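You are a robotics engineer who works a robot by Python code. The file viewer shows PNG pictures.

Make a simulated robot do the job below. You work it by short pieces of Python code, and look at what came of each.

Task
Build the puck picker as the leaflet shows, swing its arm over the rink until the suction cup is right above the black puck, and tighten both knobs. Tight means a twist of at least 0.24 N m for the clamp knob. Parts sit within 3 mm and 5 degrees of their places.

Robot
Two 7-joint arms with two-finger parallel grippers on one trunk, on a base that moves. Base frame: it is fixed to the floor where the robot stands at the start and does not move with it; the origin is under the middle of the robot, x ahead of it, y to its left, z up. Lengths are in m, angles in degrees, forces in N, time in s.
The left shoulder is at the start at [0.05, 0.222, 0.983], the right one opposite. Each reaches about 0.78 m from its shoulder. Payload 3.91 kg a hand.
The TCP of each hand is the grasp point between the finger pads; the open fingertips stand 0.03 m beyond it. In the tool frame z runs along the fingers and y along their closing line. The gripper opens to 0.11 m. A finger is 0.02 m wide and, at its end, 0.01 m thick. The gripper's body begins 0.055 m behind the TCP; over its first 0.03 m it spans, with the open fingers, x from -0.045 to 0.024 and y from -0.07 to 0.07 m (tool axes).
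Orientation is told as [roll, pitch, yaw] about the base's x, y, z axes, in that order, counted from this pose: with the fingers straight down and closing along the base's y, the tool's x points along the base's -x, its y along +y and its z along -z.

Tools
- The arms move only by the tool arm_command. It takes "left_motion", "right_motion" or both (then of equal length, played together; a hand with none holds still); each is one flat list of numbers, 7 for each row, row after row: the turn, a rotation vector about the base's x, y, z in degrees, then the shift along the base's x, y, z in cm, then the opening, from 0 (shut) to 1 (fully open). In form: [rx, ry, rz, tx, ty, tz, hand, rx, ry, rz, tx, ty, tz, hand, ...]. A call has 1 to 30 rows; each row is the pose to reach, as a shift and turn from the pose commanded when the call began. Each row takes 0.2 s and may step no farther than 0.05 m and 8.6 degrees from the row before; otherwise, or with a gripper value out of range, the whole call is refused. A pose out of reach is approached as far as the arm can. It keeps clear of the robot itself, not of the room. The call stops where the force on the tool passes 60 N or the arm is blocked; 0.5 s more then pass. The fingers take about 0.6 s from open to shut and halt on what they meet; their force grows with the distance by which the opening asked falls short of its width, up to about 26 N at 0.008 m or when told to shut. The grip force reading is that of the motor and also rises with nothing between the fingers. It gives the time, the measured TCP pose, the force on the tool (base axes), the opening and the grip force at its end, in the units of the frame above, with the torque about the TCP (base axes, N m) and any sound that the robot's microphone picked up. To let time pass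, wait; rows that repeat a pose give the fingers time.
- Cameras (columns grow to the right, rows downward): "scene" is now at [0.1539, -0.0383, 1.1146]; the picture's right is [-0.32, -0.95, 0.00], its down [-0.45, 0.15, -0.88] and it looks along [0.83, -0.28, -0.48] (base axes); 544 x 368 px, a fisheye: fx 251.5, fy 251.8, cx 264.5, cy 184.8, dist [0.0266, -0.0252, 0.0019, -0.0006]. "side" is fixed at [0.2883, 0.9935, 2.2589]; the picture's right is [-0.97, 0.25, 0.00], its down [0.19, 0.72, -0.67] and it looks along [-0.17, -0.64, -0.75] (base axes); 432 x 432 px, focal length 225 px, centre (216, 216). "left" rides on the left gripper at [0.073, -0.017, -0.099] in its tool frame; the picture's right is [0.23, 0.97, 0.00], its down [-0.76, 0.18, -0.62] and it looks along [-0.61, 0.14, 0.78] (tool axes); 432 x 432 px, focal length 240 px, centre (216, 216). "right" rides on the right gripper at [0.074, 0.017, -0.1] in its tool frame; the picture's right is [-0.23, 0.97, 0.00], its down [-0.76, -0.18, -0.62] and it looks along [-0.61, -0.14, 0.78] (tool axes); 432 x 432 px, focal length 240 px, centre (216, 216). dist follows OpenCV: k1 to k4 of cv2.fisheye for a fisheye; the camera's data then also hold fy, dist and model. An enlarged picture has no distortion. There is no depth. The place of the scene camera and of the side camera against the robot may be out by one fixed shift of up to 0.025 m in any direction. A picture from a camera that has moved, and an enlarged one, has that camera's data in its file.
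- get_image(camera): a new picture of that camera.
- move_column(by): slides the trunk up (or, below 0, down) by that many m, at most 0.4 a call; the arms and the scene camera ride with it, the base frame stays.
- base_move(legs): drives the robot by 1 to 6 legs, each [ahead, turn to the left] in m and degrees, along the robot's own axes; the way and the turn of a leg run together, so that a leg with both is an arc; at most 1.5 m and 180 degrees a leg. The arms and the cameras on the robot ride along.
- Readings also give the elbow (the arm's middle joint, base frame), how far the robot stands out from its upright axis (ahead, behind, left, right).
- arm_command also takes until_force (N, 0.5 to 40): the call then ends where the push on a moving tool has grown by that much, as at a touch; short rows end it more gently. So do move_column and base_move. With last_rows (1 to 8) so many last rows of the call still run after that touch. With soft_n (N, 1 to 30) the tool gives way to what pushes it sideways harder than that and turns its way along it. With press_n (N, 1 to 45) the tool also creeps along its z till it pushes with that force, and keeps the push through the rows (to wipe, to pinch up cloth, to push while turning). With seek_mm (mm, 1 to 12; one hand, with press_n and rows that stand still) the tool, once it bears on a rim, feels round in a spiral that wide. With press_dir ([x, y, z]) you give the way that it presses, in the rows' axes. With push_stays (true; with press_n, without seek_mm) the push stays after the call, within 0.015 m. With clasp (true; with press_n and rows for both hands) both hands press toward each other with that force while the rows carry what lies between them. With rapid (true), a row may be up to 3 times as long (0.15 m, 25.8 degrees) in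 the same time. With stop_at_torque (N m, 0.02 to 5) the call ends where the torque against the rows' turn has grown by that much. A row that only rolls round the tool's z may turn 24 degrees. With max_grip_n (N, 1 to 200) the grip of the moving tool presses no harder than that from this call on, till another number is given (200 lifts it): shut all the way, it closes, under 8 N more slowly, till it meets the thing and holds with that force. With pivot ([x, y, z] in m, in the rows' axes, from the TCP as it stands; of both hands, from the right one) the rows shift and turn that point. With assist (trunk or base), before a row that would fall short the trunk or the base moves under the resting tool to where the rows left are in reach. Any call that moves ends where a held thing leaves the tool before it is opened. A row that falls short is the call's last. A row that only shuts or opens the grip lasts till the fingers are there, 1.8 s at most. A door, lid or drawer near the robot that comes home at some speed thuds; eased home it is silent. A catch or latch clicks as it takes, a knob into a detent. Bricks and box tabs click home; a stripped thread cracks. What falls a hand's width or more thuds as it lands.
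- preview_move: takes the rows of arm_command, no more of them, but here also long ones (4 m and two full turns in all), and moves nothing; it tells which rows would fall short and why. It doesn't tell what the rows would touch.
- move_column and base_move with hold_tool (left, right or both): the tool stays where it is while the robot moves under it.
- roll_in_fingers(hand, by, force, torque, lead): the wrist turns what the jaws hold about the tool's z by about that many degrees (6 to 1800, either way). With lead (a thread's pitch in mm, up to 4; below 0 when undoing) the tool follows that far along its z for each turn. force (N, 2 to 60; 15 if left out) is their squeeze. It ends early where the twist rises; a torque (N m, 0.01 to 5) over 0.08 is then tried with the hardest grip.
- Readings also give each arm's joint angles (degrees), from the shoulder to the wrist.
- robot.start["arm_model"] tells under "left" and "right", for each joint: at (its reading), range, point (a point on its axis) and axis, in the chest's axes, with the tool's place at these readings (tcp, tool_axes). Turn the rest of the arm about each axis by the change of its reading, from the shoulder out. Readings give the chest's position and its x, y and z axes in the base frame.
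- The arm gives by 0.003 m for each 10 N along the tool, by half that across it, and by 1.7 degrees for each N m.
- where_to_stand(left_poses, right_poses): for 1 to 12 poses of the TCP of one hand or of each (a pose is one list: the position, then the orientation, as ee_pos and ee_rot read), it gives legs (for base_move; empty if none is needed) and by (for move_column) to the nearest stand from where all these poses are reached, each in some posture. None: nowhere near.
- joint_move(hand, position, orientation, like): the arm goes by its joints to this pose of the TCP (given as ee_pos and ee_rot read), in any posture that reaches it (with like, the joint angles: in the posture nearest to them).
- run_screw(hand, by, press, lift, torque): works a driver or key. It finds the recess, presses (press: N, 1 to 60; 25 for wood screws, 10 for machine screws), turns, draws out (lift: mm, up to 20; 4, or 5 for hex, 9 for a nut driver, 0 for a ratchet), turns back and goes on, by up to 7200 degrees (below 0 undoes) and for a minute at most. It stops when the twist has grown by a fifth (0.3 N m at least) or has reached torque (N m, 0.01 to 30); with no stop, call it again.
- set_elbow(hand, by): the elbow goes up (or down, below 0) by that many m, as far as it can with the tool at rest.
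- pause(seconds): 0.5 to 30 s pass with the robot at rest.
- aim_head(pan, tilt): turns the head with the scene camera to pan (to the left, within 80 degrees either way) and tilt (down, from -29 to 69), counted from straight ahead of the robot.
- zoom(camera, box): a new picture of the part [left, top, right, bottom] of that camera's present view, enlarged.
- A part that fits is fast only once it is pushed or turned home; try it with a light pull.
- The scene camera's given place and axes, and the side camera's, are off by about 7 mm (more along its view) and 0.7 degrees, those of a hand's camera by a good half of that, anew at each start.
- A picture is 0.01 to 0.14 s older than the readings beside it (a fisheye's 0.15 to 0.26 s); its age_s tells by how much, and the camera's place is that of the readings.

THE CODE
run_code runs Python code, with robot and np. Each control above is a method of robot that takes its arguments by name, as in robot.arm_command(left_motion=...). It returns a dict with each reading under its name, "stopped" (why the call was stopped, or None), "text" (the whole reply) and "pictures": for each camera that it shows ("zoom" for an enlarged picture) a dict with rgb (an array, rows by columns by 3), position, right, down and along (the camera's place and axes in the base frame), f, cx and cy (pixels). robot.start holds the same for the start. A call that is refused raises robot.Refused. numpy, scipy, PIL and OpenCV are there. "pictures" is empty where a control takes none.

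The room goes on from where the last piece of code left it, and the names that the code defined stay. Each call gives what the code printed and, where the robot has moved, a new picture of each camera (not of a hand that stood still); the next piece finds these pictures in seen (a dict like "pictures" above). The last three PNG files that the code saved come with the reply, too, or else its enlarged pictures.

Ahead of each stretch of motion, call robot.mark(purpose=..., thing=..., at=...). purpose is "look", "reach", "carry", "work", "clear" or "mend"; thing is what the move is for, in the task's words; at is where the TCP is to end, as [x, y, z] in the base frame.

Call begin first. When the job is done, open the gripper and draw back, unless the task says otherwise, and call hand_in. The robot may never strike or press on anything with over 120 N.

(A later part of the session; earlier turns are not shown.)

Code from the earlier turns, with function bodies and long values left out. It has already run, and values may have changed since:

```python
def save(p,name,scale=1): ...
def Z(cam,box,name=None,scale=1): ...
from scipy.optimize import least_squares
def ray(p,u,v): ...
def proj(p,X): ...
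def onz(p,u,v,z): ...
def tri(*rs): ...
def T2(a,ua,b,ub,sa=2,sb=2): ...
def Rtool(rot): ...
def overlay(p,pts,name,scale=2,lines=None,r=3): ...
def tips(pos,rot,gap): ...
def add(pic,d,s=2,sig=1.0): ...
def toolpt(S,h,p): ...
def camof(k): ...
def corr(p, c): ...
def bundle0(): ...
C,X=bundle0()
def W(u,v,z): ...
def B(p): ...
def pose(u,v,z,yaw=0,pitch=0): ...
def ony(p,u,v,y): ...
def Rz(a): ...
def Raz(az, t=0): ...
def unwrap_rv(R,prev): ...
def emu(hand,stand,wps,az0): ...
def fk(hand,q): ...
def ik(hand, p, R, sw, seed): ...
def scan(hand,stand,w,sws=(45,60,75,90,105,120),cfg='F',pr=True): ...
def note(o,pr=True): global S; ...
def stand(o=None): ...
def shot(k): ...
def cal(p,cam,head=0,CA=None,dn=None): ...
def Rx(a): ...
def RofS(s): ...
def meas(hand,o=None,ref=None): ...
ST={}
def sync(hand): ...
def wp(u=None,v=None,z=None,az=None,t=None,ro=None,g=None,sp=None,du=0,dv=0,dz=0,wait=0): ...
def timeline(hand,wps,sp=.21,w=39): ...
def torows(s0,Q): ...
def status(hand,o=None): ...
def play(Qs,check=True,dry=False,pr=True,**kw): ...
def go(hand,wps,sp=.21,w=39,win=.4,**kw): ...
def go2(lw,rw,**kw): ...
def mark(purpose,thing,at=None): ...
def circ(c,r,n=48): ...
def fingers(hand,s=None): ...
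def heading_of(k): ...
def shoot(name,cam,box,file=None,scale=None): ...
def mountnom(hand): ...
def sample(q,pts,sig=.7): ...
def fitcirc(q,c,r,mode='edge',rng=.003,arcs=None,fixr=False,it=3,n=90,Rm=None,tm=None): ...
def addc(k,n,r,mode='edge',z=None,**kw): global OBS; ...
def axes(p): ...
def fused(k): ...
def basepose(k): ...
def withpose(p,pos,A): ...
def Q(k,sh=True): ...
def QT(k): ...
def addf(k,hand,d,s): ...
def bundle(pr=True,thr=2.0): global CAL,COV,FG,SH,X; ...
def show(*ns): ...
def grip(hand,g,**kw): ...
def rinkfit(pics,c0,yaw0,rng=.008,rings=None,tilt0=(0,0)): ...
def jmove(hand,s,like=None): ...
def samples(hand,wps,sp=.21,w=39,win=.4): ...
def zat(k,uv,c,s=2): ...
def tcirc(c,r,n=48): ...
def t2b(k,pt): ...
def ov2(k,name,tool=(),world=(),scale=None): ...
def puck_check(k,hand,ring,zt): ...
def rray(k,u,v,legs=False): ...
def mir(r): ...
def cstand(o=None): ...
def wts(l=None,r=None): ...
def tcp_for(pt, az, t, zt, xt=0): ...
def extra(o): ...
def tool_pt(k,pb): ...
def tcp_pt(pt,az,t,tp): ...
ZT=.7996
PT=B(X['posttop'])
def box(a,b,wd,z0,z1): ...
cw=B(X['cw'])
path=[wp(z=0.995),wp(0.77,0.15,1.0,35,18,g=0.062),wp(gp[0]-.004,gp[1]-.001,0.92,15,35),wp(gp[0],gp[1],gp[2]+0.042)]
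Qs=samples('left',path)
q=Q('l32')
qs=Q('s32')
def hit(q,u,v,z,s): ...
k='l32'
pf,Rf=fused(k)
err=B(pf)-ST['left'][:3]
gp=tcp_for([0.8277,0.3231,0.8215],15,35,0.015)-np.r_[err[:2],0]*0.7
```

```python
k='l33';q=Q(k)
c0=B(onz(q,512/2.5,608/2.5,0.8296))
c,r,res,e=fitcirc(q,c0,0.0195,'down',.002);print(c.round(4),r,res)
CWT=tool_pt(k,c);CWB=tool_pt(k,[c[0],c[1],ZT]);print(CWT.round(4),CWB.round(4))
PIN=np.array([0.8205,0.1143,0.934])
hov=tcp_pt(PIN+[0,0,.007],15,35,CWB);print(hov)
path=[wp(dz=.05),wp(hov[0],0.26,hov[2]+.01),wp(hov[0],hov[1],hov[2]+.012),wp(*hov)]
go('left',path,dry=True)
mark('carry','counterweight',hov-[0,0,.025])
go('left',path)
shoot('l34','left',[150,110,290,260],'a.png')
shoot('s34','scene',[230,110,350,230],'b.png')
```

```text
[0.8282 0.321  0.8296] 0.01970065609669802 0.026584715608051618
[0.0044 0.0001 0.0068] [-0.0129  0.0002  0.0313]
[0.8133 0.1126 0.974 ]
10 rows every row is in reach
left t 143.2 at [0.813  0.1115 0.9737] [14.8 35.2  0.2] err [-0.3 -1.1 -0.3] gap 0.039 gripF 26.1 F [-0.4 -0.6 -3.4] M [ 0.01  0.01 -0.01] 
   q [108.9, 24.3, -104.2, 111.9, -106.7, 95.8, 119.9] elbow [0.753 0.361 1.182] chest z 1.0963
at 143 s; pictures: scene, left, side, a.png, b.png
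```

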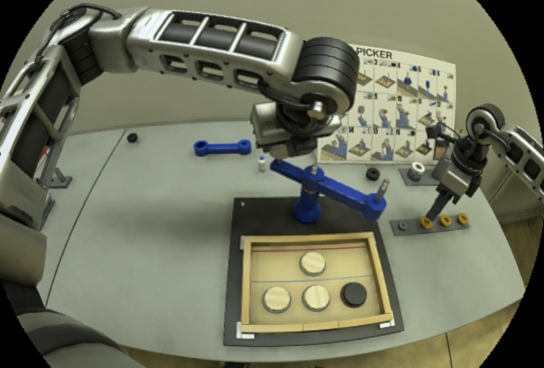

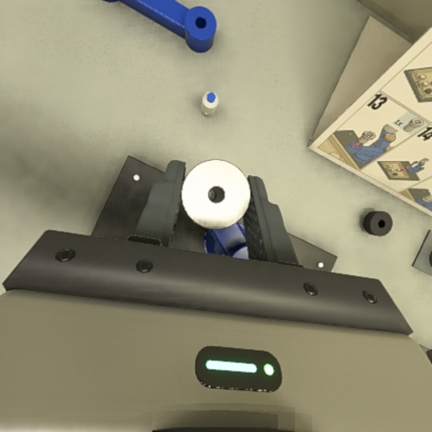

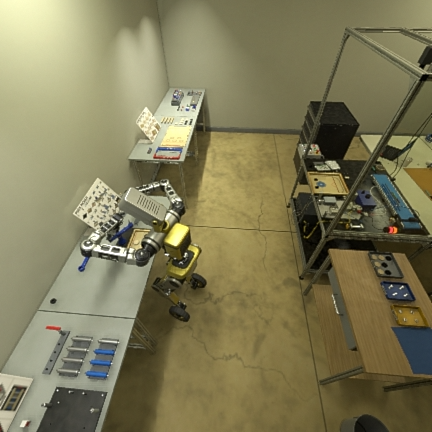

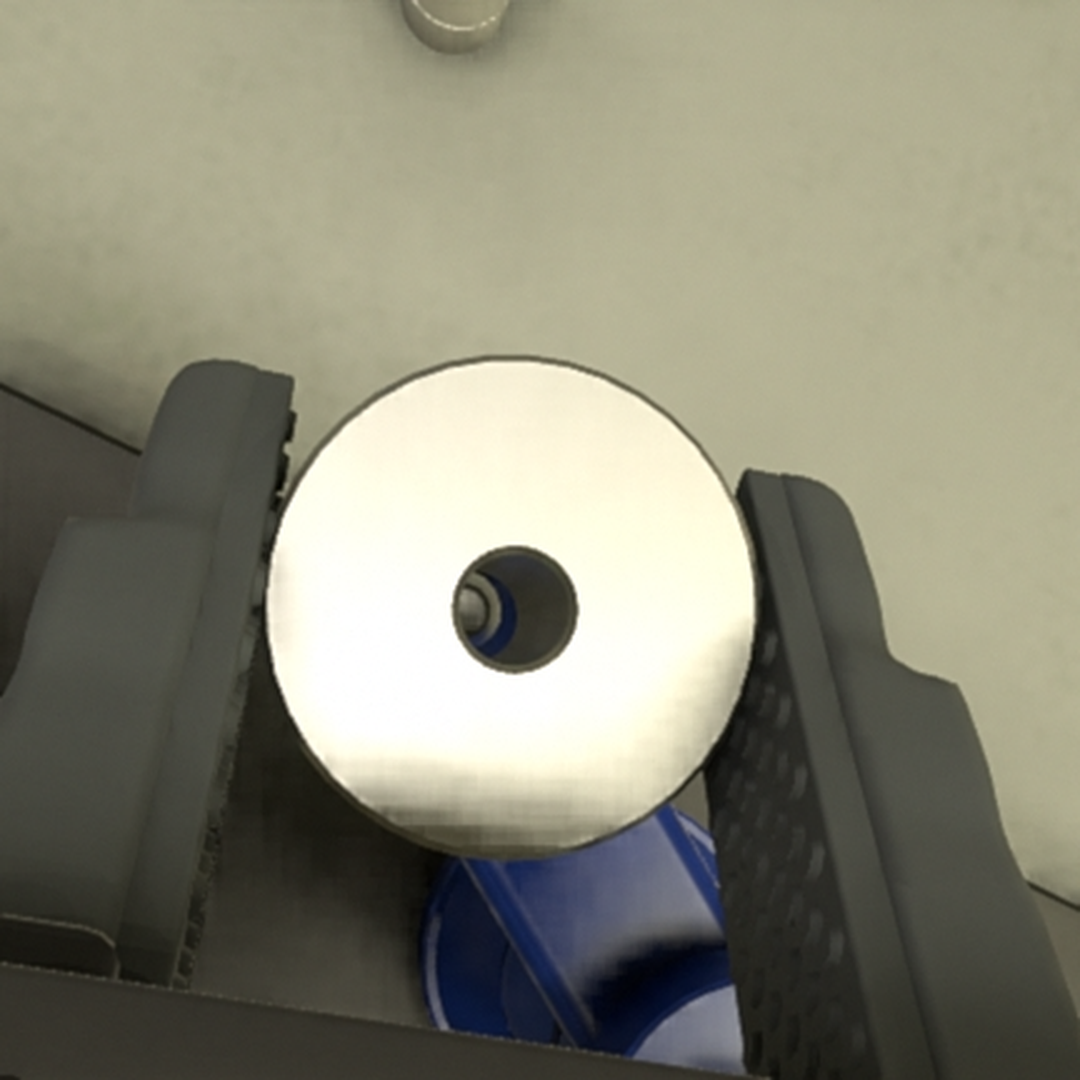

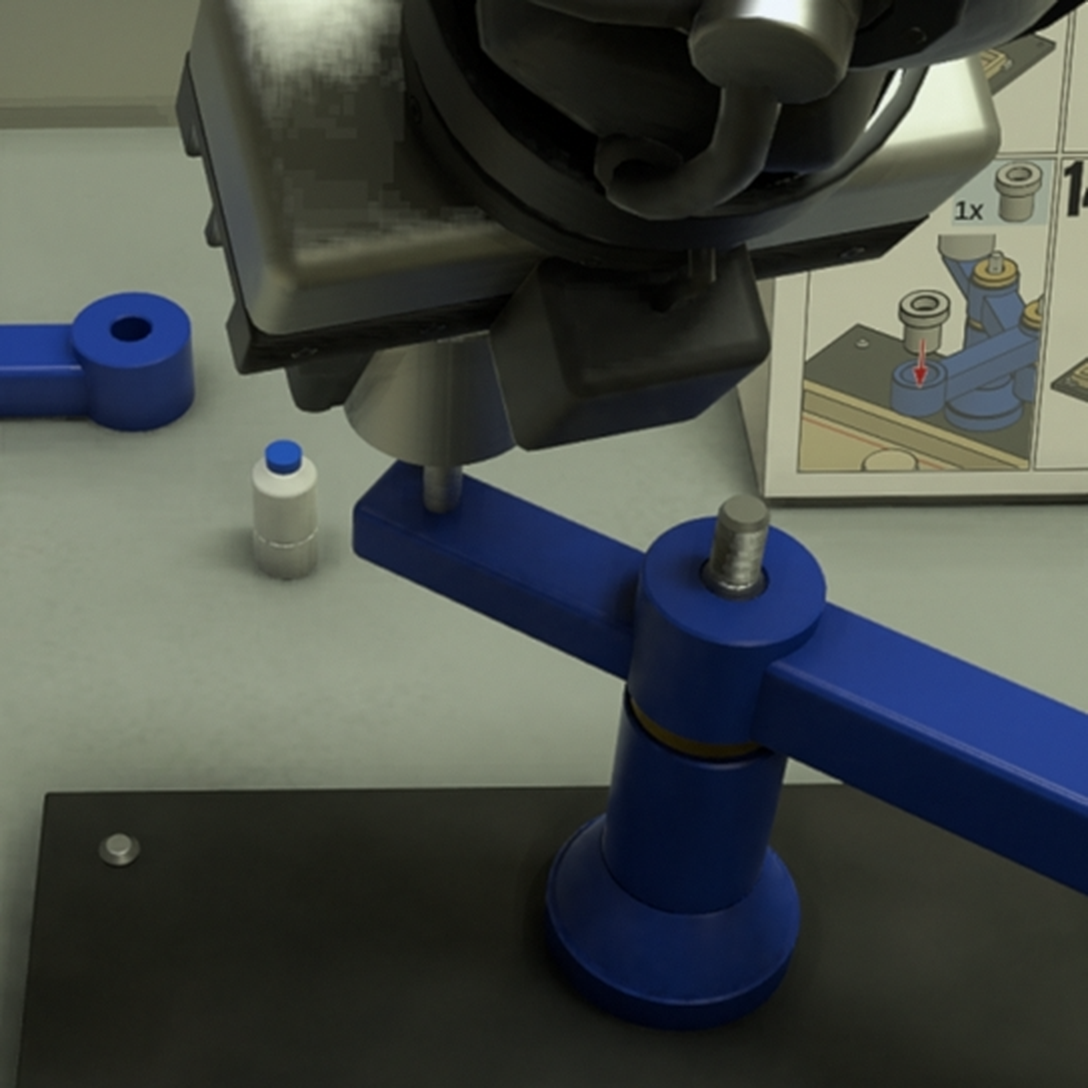

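```python
k='l34z';shoot(k,'left',[198,177,234,213],'a.png')
q=Q(k)
top=t2b(k,CWT);bot=t2b(k,CWB);print(top.round(4),bot.round(4))
ct,rt,res,e=fitcirc(q,top,.005,'up',.001);print('top',ct.round(4),rt,res)
cb,rb,res,e=fitcirc(q,bot,.0045,'edge',.001,arcs=[(220,320)],fixr=True);print('bot',cb.round(4),rb,res)
ov2(k,'b.png',world=[circ(ct,.005),circ([ct[0],ct[1],bot[2]],.0045),circ(PIN,.004),circ(PIN,.0028)])
```

```text
[0.8204 0.1133 0.9703] [0.8203 0.1133 0.9403]
top [0.8204 0.1133 0.9703] 0.0051725707970602655 0.003870931567211827
bot [0.8202 0.1136 0.9403] 0.0045 0.012979348027400937
at 143 s; pictures: a.png, b.png
```

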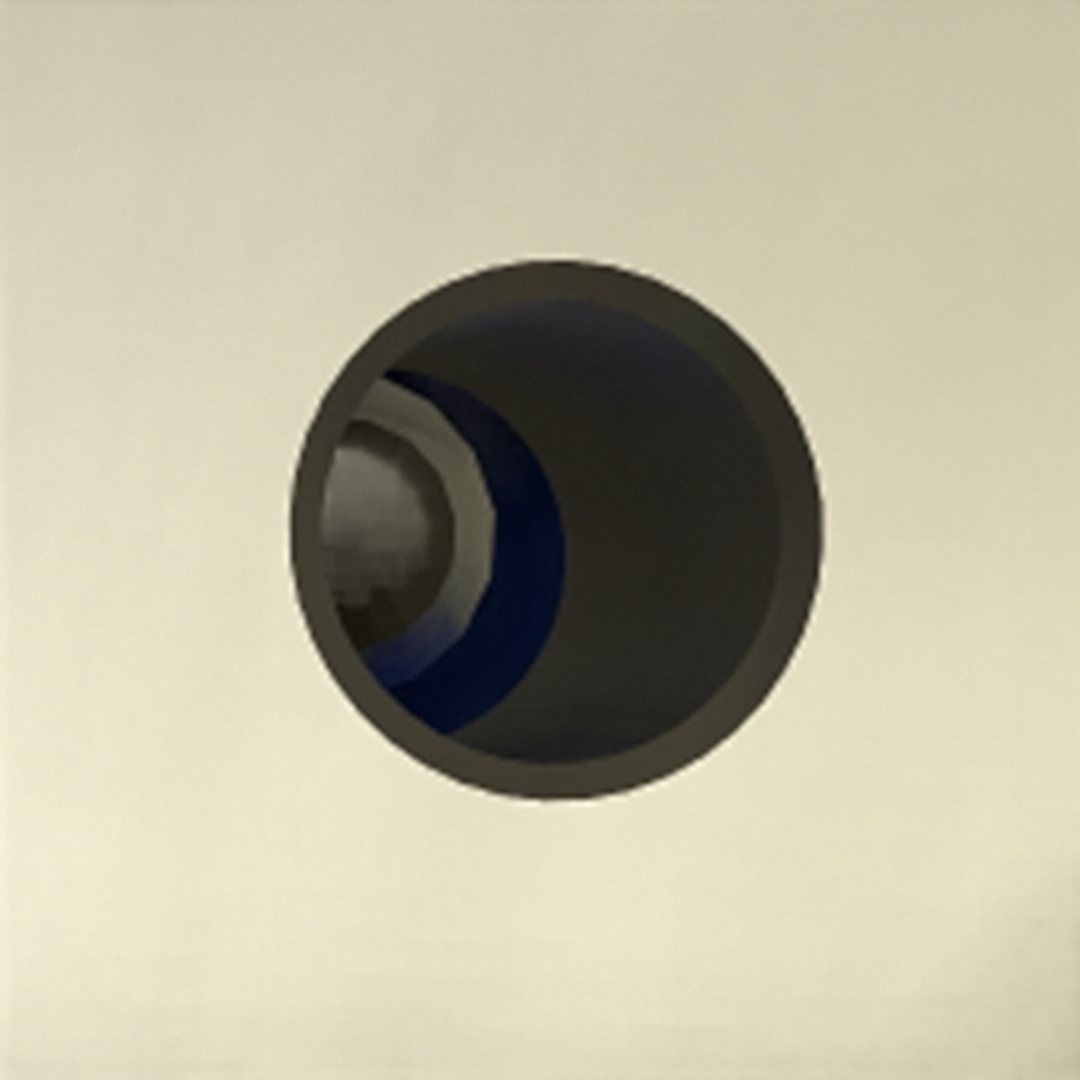

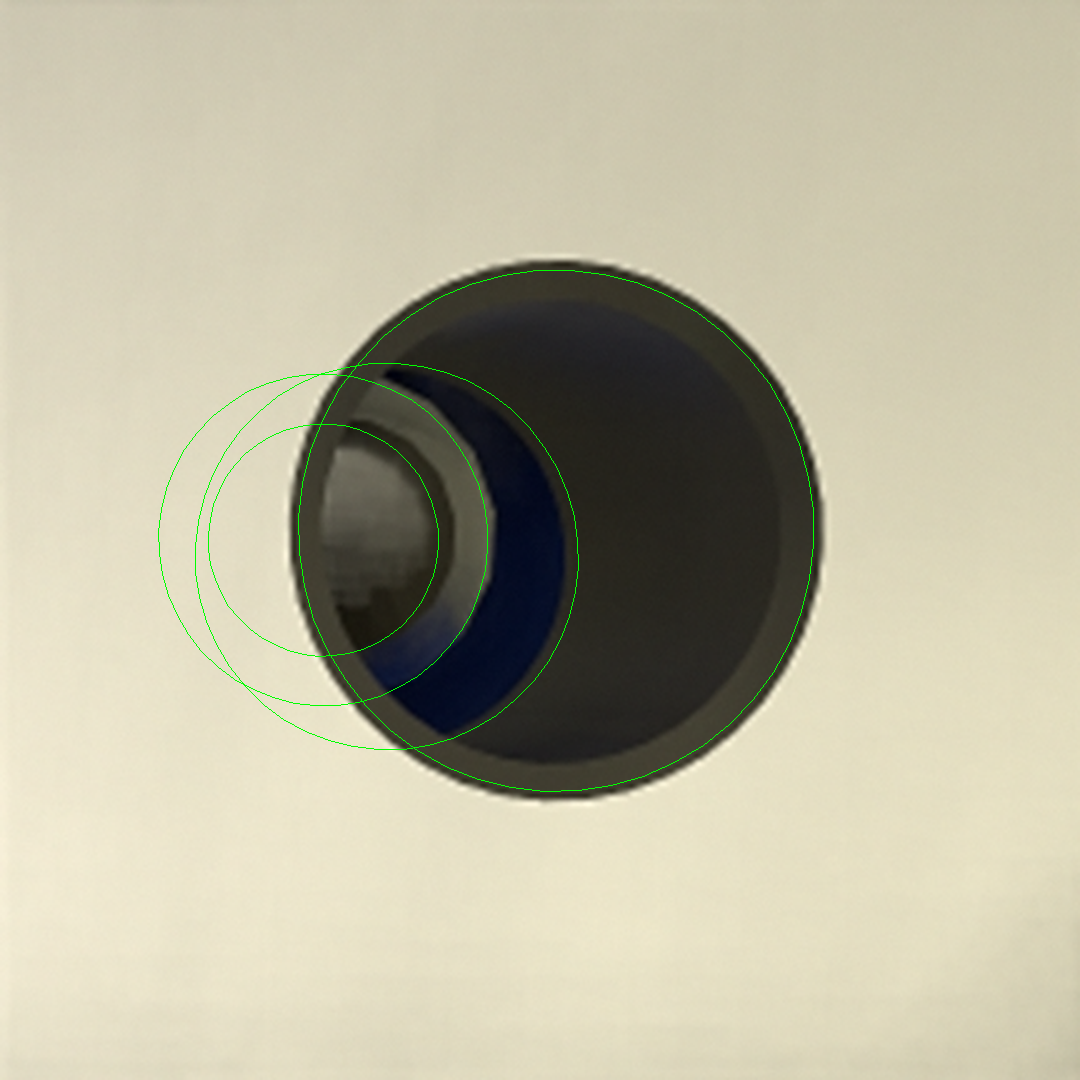

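```python
o=go('left',[wp(du=.0004,dv=.0005,dz=-.003,sp=.03),wp(dz=-.0245,sp=.05)],until_force=6)
print(o['stopped'])
shoot('s35','scene',[230,110,350,230],'b.png')
shoot('l35','left',[198,177,234,213],'a.png')
print(t2b('l35',CWB))
```

```text
left t 144.9 at [0.8159 0.112  0.9473] [14.9 35.2  0.1] err [ 2.2 -1.   0.8] gap 0.039 gripF 25.7 F [-0.2 -0.5  0.4] M [-0.06 -0.02  0.02] 
   q [107.3, 23.9, -107.2, 112.1, -109.2, 93.2, 121.7] elbow [0.755 0.359 1.172] chest z 1.0947
None
[0.8222 0.1138 0.9136]
at 145 s; pictures: scene, left, side, b.png, a.png
```

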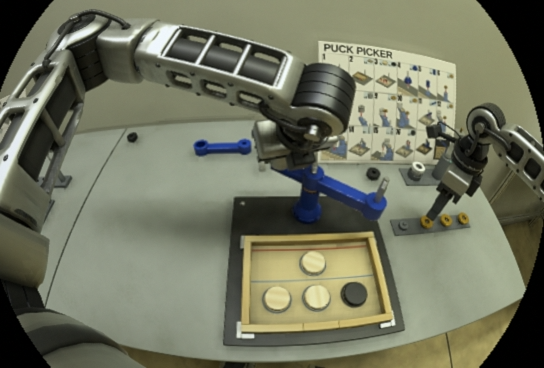

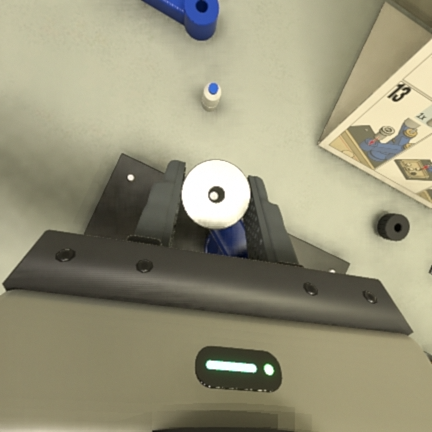

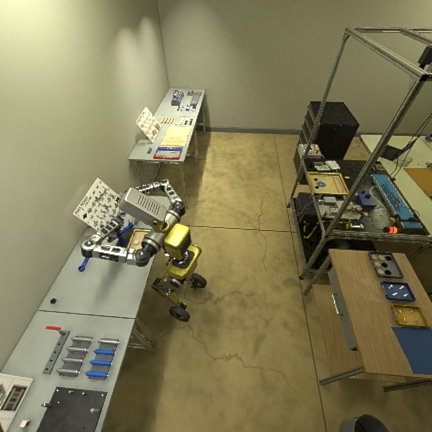

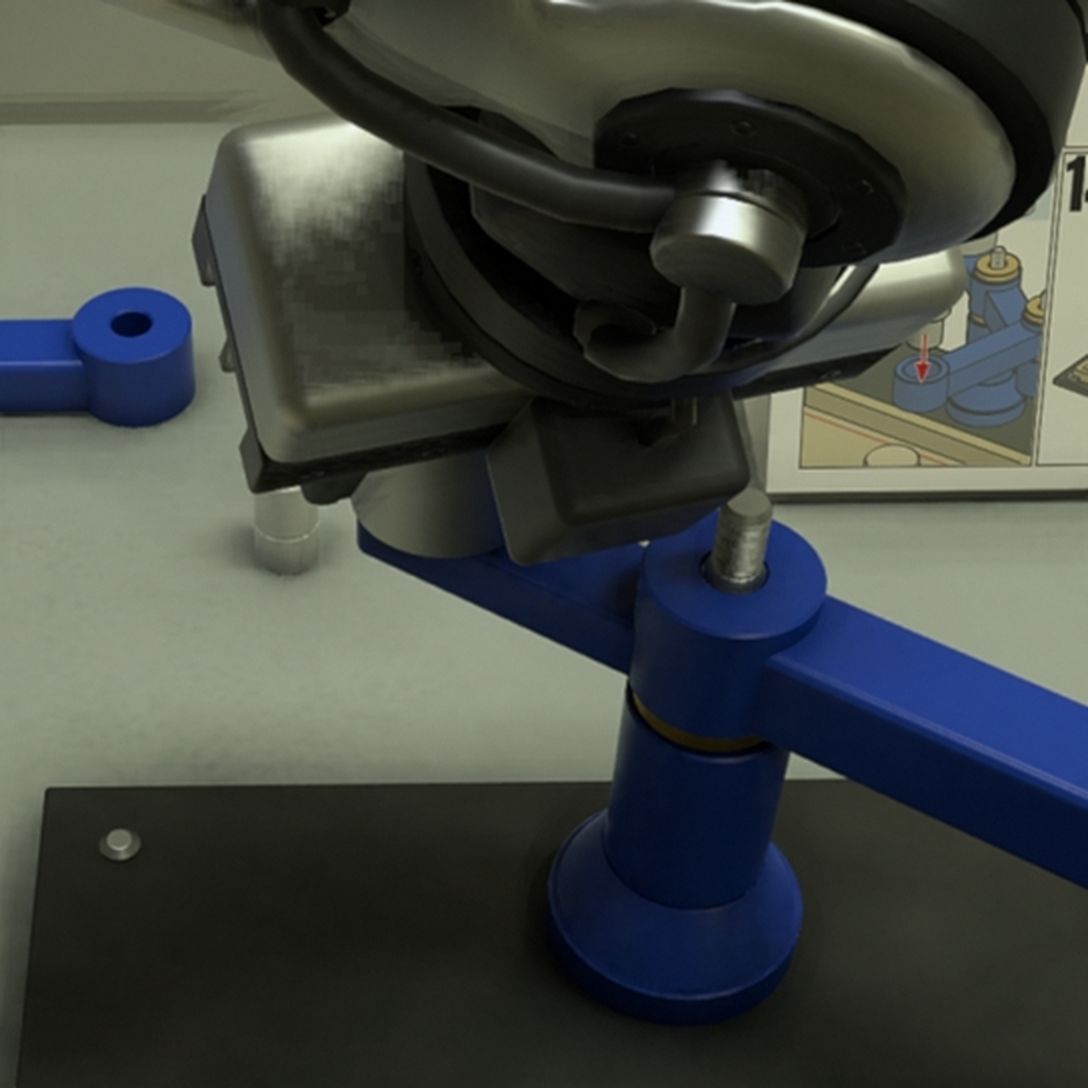

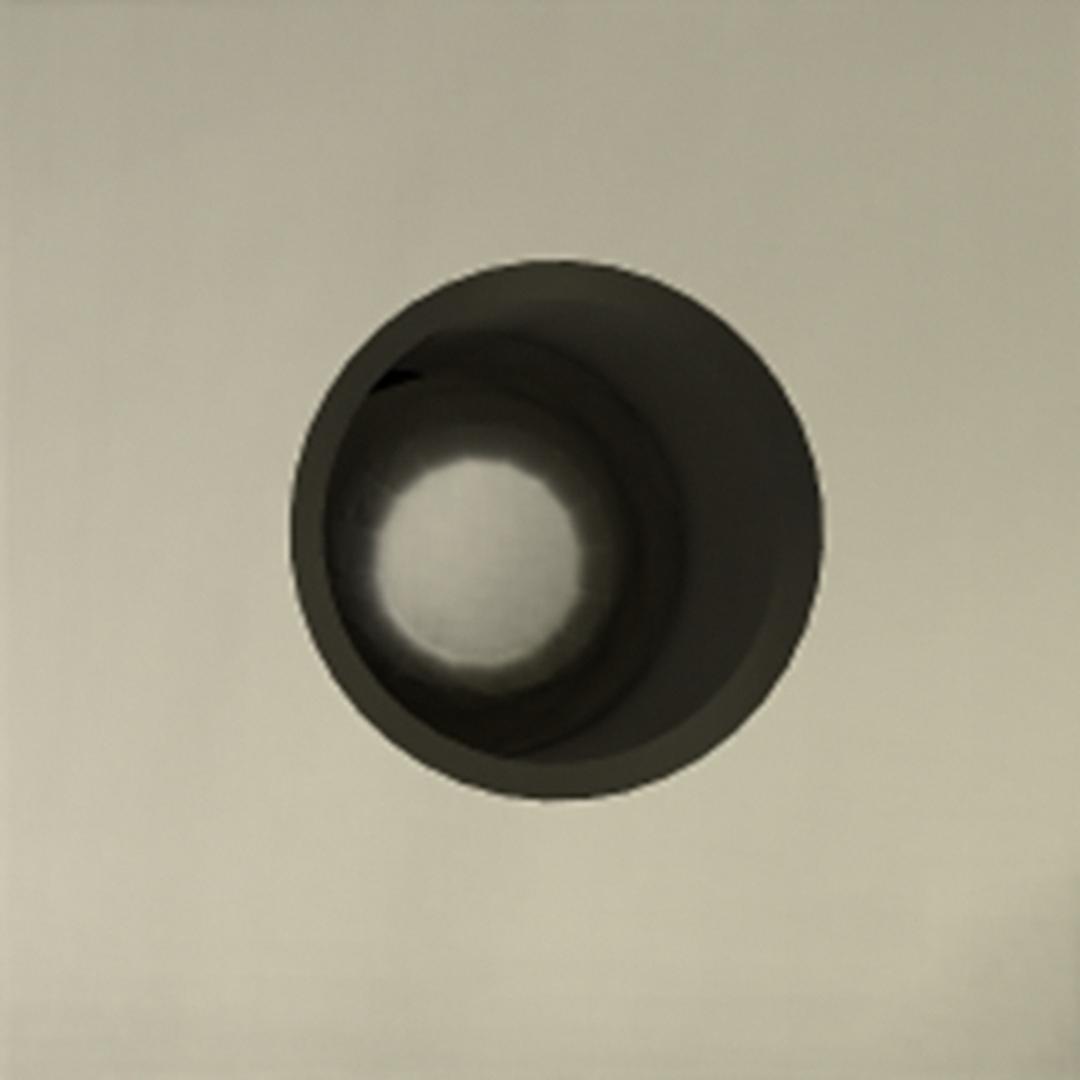

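```python
mark('clear','counterweight',[0.81,0.12,1.0])
grip('left',0.058)
path=[wp(du=-.004,dz=.045),wp(0.87,0.2,0.99,-25,15,g=0.046),wp(0.995,0.255,0.92,-90,0),wp(z=0.88)]
go('left',path,dry=True)
mark('reach','forearm',[0.995,0.255,0.833])
go('left',path)
shoot('s36','scene',[250,100,400,250],'b.png')
shoot('l36','left',[0,0,432,432],'a.png',2)
shoot('r36','right',[150,110,290,260],'c.png')
```

```text
left t 145.5 at [0.8144 0.1135 0.9453] [14.9 35.2  0.1] err [ 0.7  0.5 -1.2] gap 0.0582 gripF 0.1 F [-0.   0.3  0.2] M [-0.03  0.02 -0.02] 
   q [107.1, 24.0, -107.2, 112.2, -109.4, 93.2, 121.8] elbow [0.754 0.359 1.172] chest z 1.0947
19 rows every row is in reach
left t 149.8 at [0.9965 0.2541 0.8791] [-90.2  -0.1  -0.2] err [ 1.5 -0.9 -0.9] gap 0.0461 gripF 0.1 F [-0.4 -0.  -0.4] M [ 0.02  0.01 -0.02] 
   q [91.8, 35.3, -100.0, 54.6, -83.4, 83.6, -52.1] elbow [0.761 0.417 1.099] chest z 1.0956
at 150 s; pictures: scene, left, side, b.png, a.png, c.png
```

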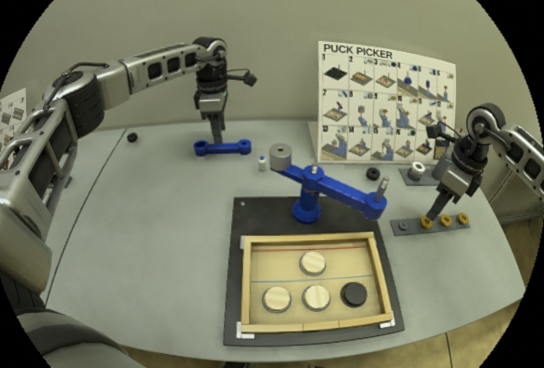

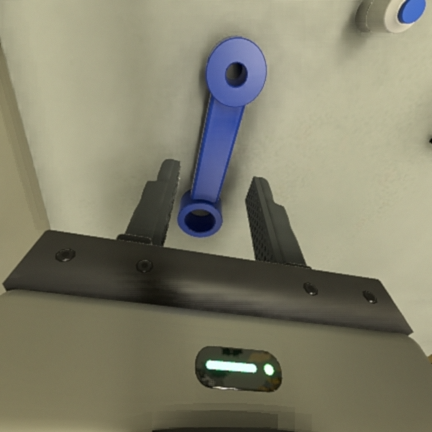

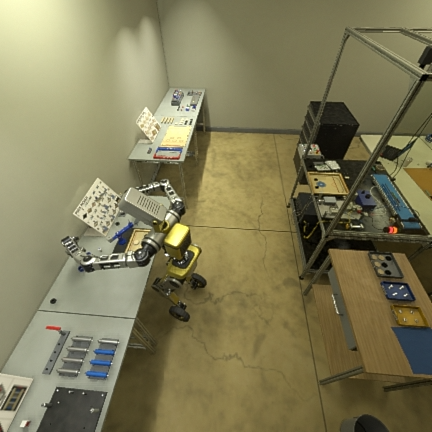

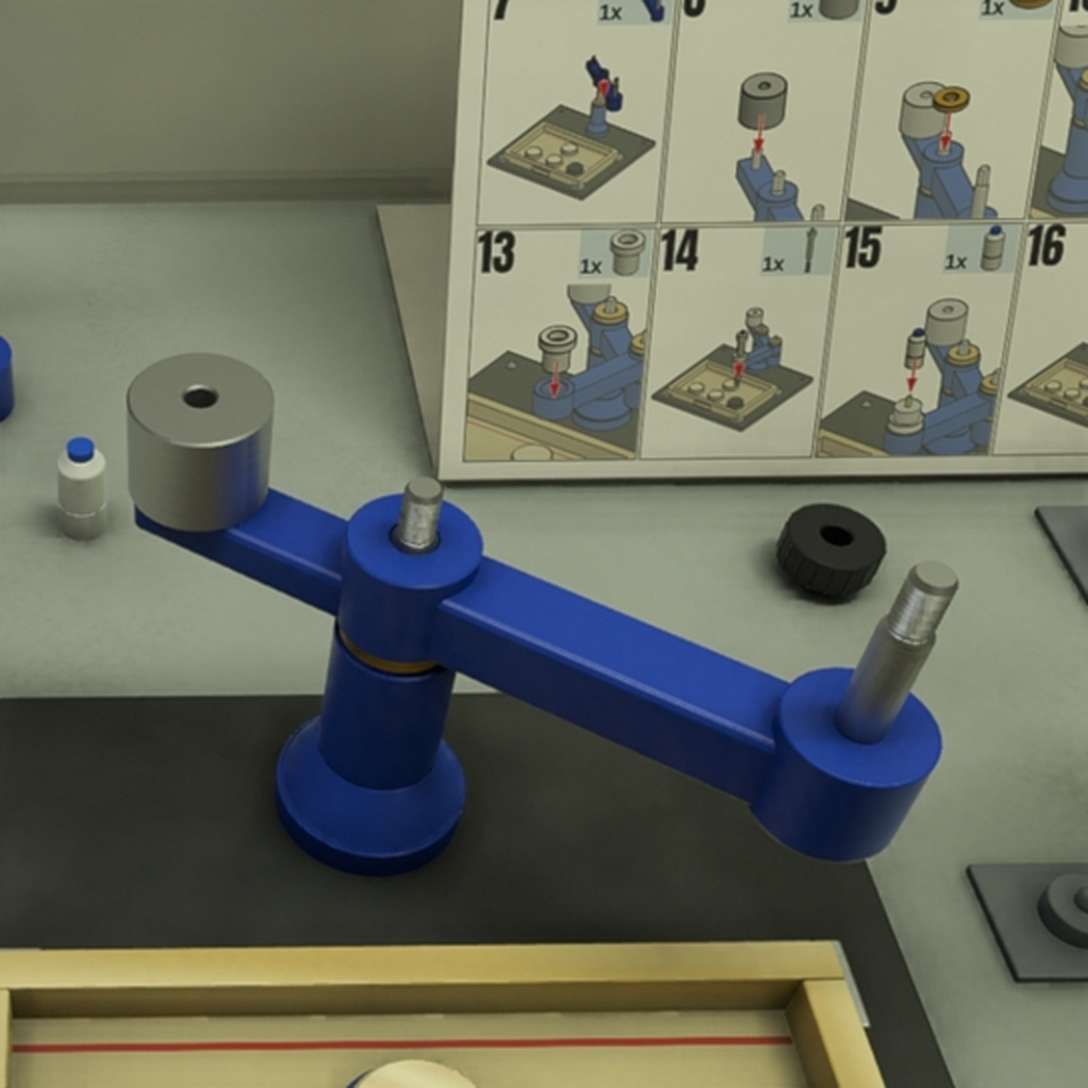

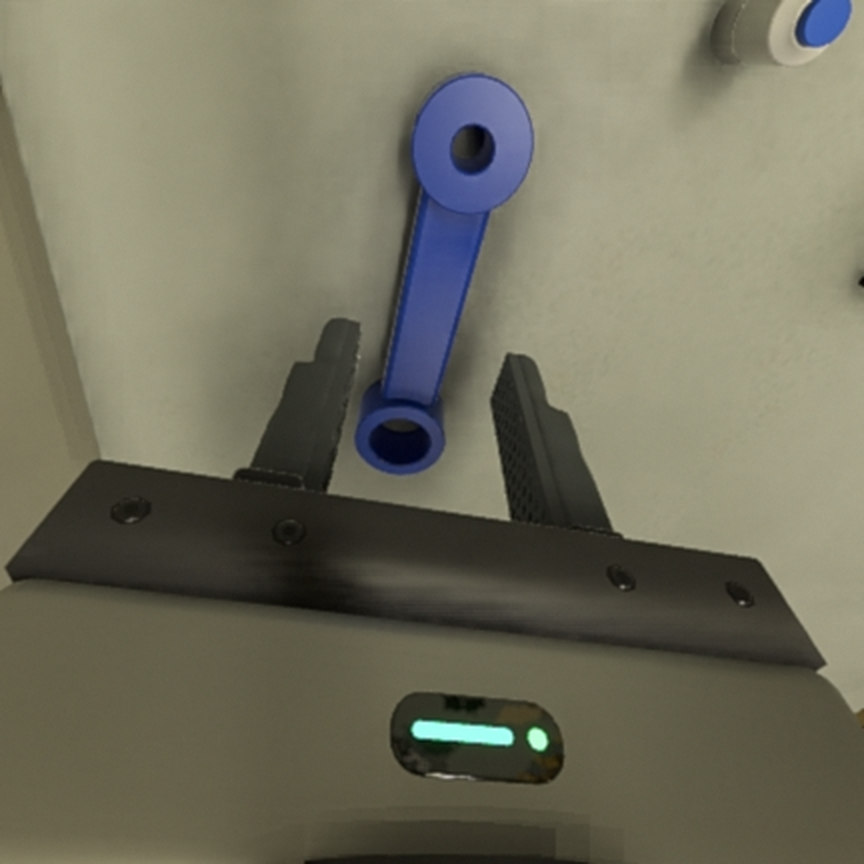

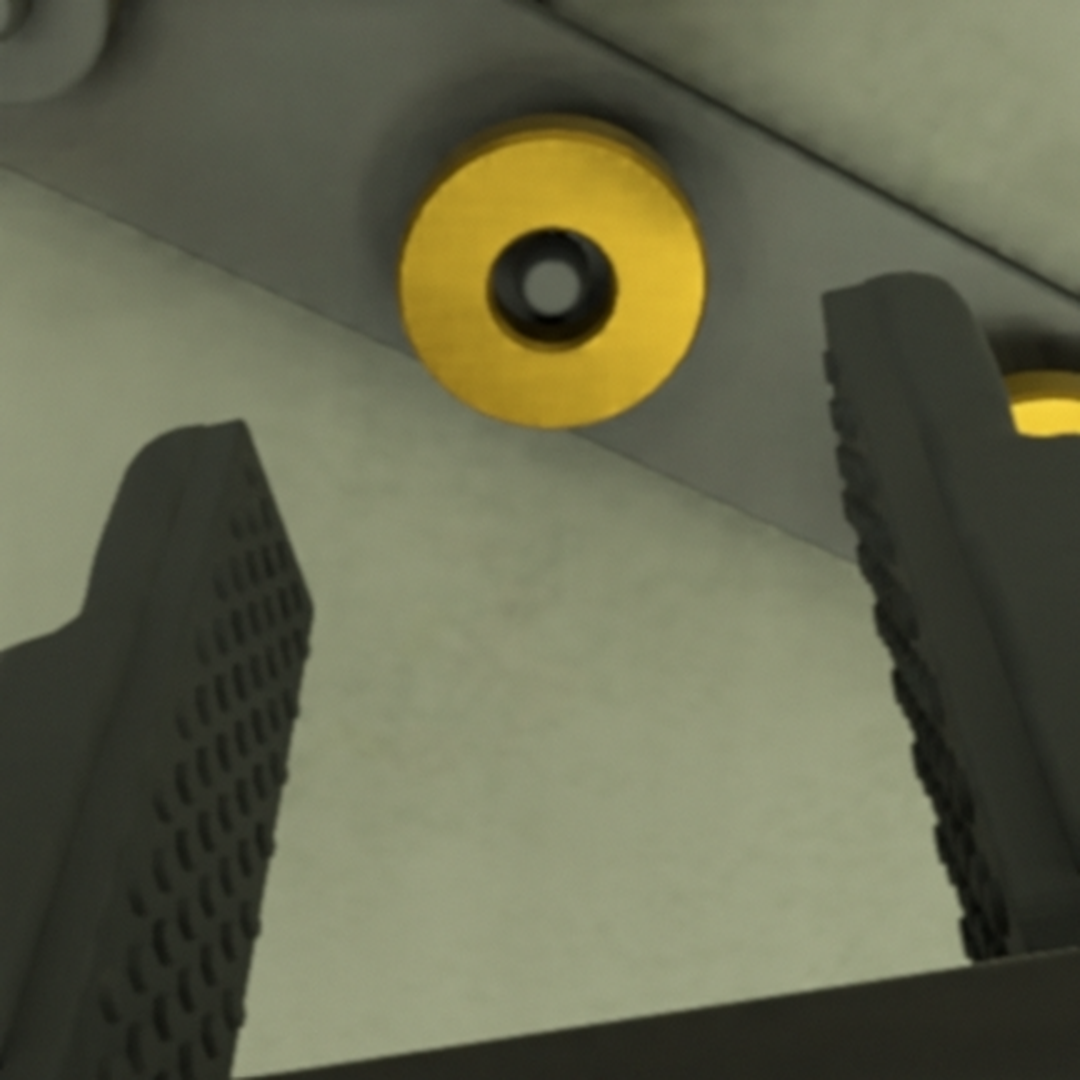

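```python
k='r36';q=Q(k)
c,r,res,e=fitcirc(q,B(onz(q,552/2.5,288/2.5,0.8176)),0.007,'up',.002);print(c.round(4),r,res)
c1,r1,res,e=fitcirc(q,c,0.0155,'down',.001,arcs=[(130,310)]);print(c1.round(4),r1,res)
err=B(fused(k)[0])-ST['right'][:3];print(err.round(4)); print(B(X['w2']))
mark('reach','washer',[c[0],c[1],0.8413])
go('right',[wp(c[0]-err[0]*.5,c[1]-err[1]*.5,0.8413,sp=.08)])
grip('right',0)
shoot('r37','right',[150,110,290,260],'a.png')
```

```text
[ 0.7411 -0.21    0.8176] 0.0067488647097160015 0.034121744692653264
[ 0.7411 -0.21    0.8176] 0.015424912115383854 0.052603884876985946
[0.0008 0.0013 0.0017]
[ 0.7424 -0.2098  0.817 ]
right t 151.2 at [ 0.742  -0.2097  0.839 ] [40.  -0.1  0.1] err [ 1.3  0.9 -2.3] gap 0.0458 gripF 0.0 F [0.4 0.1 0.3] M [-0.02  0.   -0.01] 
   q [83.4, 42.3, -92.5, 88.0, -94.6, 83.1, -13.2] elbow [ 0.478 -0.321  1.065] chest z 1.0955
right t 151.8 at [ 0.742  -0.2097  0.8389] [40.  -0.1  0.1] err [ 1.3  0.9 -2.4] gap 0.0308 gripF 26.3 F [ 0.1 -0.5 -0.1] M [ 0.   -0.01 -0.01] 
   q [83.3, 42.3, -92.5, 88.0, -94.6, 83.1, -13.2] elbow [ 0.478 -0.321  1.065] chest z 1.0955
at 152 s; pictures: scene, right, side, a.png
```

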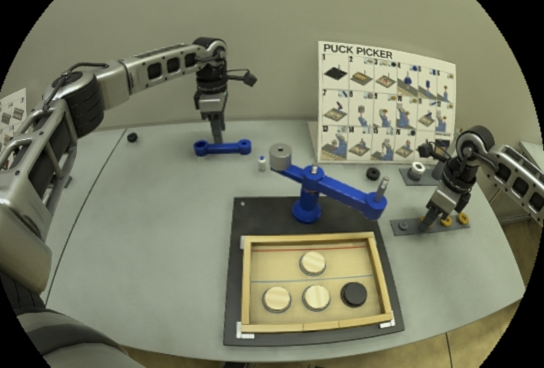

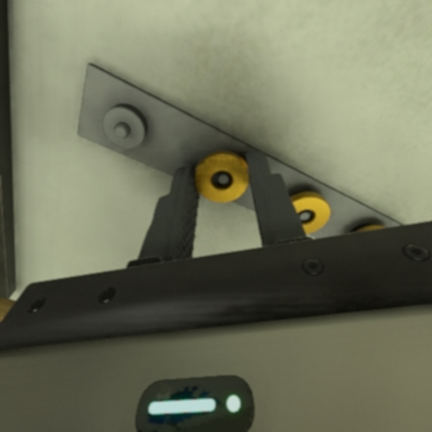

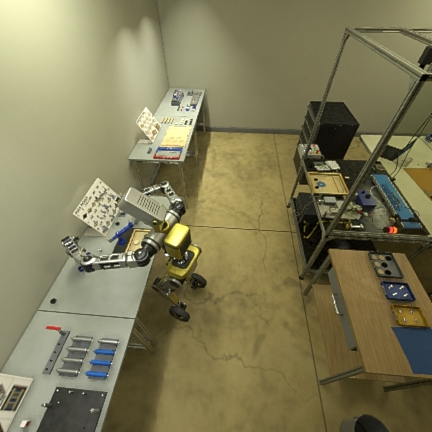

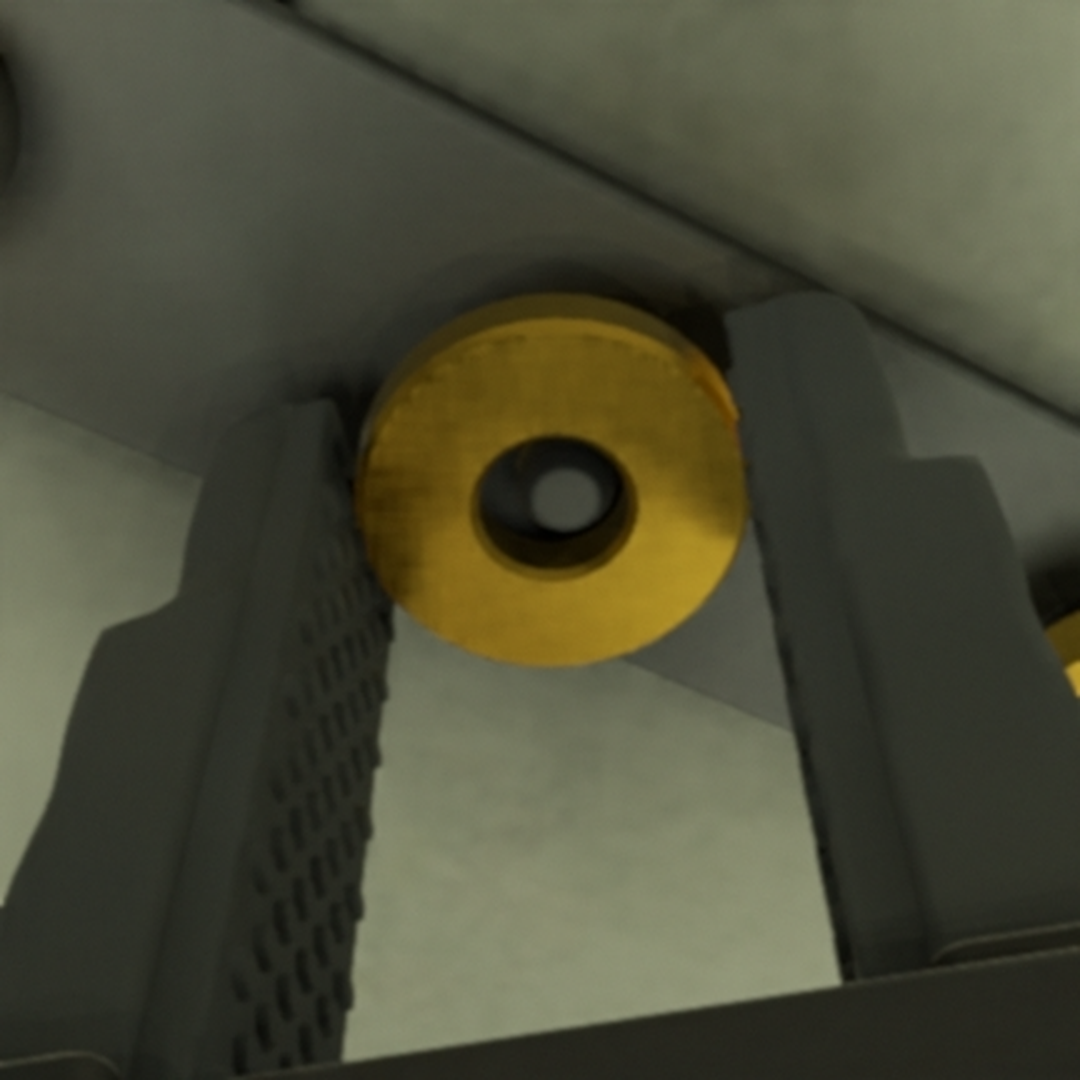

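```python
k='r37';q=Q(k)
c,r,res,e=fitcirc(q,B(onz(q,555/2.5,505/2.5,0.8176)),0.007,'up',.002);print(c.round(4),r,res)
WT=tool_pt(k,c);print(WT.round(4))
hov=tcp_pt(PT+np.array([0,0,.012]),40,0,WT);print(hov)
path=[wp(dz=.04),wp(0.775,-0.13,0.975),wp(0.79,-0.03,0.99),wp(hov[0],hov[1],0.99),wp(*hov)]
go('right',path,dry=True)
mark('carry','washer',hov-[0,0,.024])
go('right',path)
shoot('r38','right',[180,130,270,220],'a.png')
shoot('s38','scene',[270,115,360,205],'b.png')
```

```text
[ 0.7413 -0.2094  0.8176] 0.006710468005580257 0.047597476800837445
[-0.0002  0.0001  0.0214]
[0.7835 0.0605 0.9788]
11 rows every row is in reach
right t 154.5 at [0.7838 0.062  0.9779] [40.  -0.1  0.1] err [ 0.3  1.5 -0.9] gap 0.0308 gripF 25.6 F [ 0.6  0.3 -0.2] M [ 0.   -0.03 -0.03] 
   q [97.6, 2.4, -86.3, 75.5, -83.5, 95.9, 14.5] elbow [ 0.602 -0.157  1.137] chest z 1.096
at 154 s; pictures: scene, right, side, a.png, b.png
```

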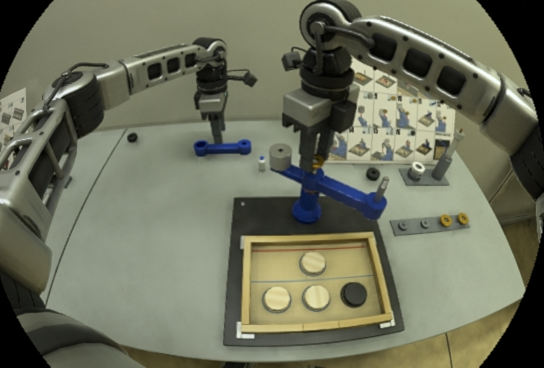

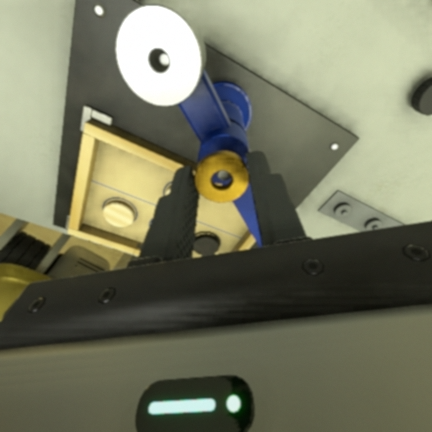

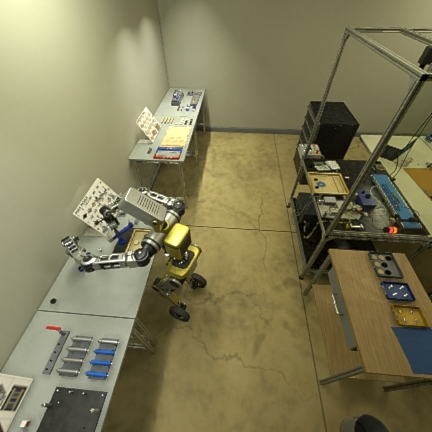

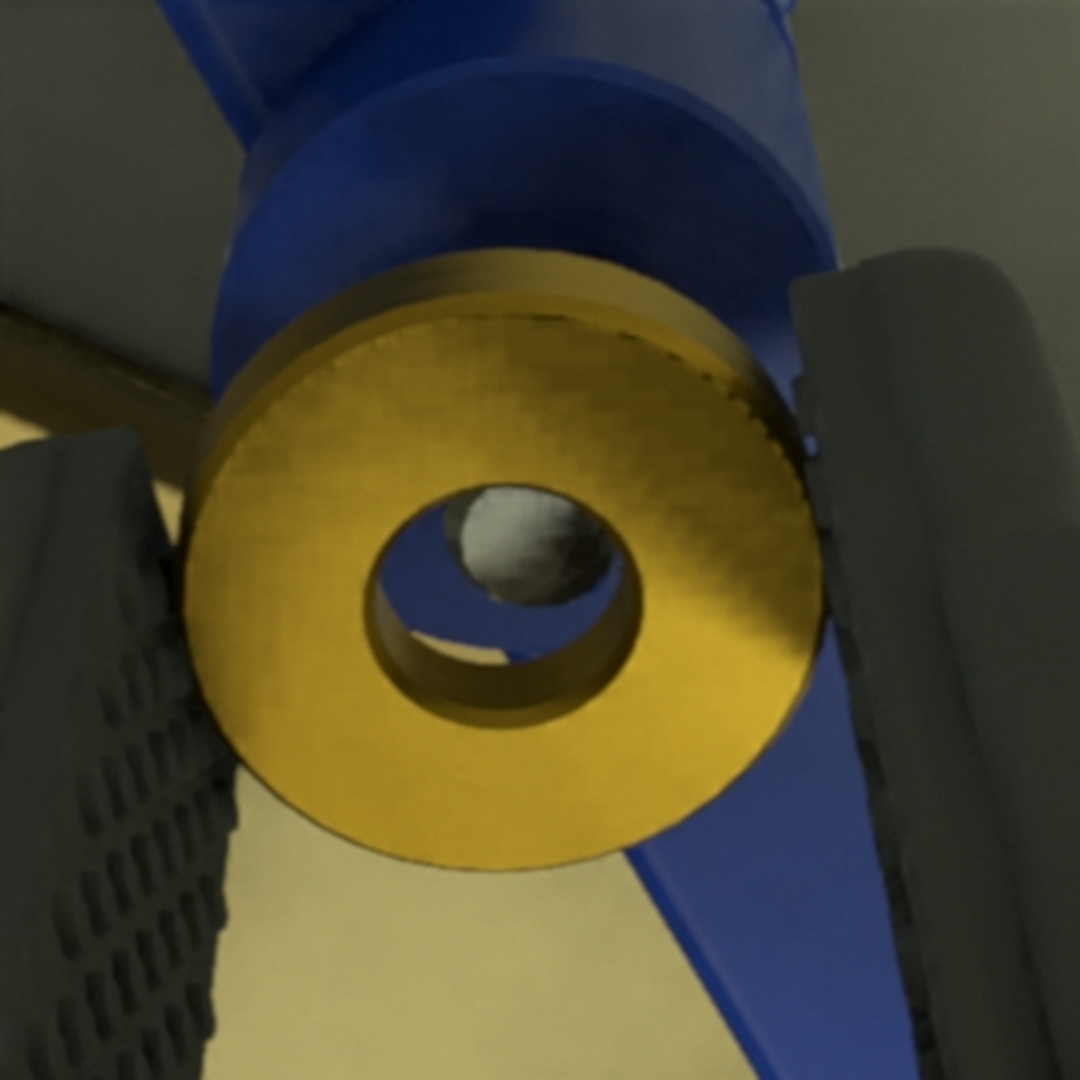

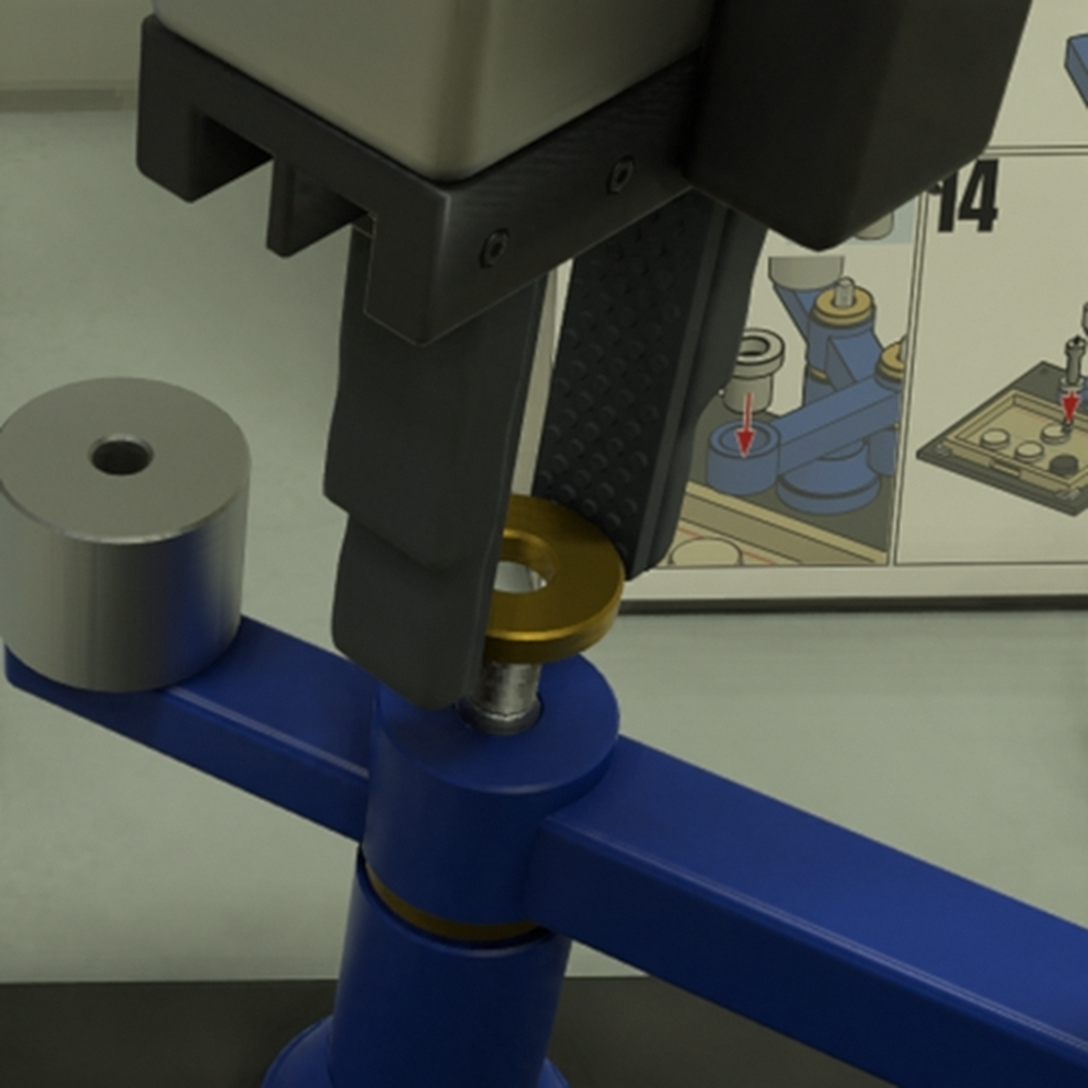

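```python
k='r38';q=Q(k)
wt=t2b(k,WT)
cwz,r,res,e=fitcirc(q,wt,0.0068,'up',.001);print('washer',cwz.round(4),r,res)
def ptsfit(q,pts,z,r=None,s=2.5,c0=None):
    E=np.array([B(onz(q,a/s,b/s,z)) for a,b in pts]);c0=E.mean(0)[:2] if c0 is None else np.array(c0[:2])
    if r is None:
        f=least_squares(lambda x:(np.linalg.norm(E[:,:2]-x[:2],axis=1)-x[2])*1e3,[*c0,np.linalg.norm(E[0,:2]-c0)],x_scale=1e-3)
    else:
        f=least_squares(lambda x:(np.linalg.norm(E[:,:2]-x[:2],axis=1)-r)*1e3,c0,x_scale=1e-3)
    return f.x.round(5),np.abs(f.fun).max().round(3)
print('tip',ptsfit(q,[(444,515),(452,552),(478,584),(510,602),(545,605),(585,592),(612,562)],PT[2]-.0008,c0=PT))
print('tip',ptsfit(q,[(444,515),(452,552),(478,584),(510,602),(545,605),(585,592),(612,562)],PT[2]-.0008,.005,c0=PT))
print('hub',ptsfit(q,[(213,370),(228,275),(290,175),(400,97),(540,72),(680,115),(780,205),(822,270)],0.9268,c0=PT))
ov2('s38','a.png',world=[circ(cwz,.0153),circ(cwz-[0,0,.0055],.016),circ([PT[0],PT[1],0.9276],.0173),circ(PT,.004)])
```

```text
washer [0.7838 0.0619 0.9561] 0.006798095381677624 0.04886243323298832
tip (array([0.7831, 0.0595, 0.0047]), np.float64(0.123))
tip (array([0.7835, 0.0596]), np.float64(0.347))
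hub (array([0.7824, 0.0597, 0.0175]), np.float64(0.224))
at 154 s; pictures: a.png
```

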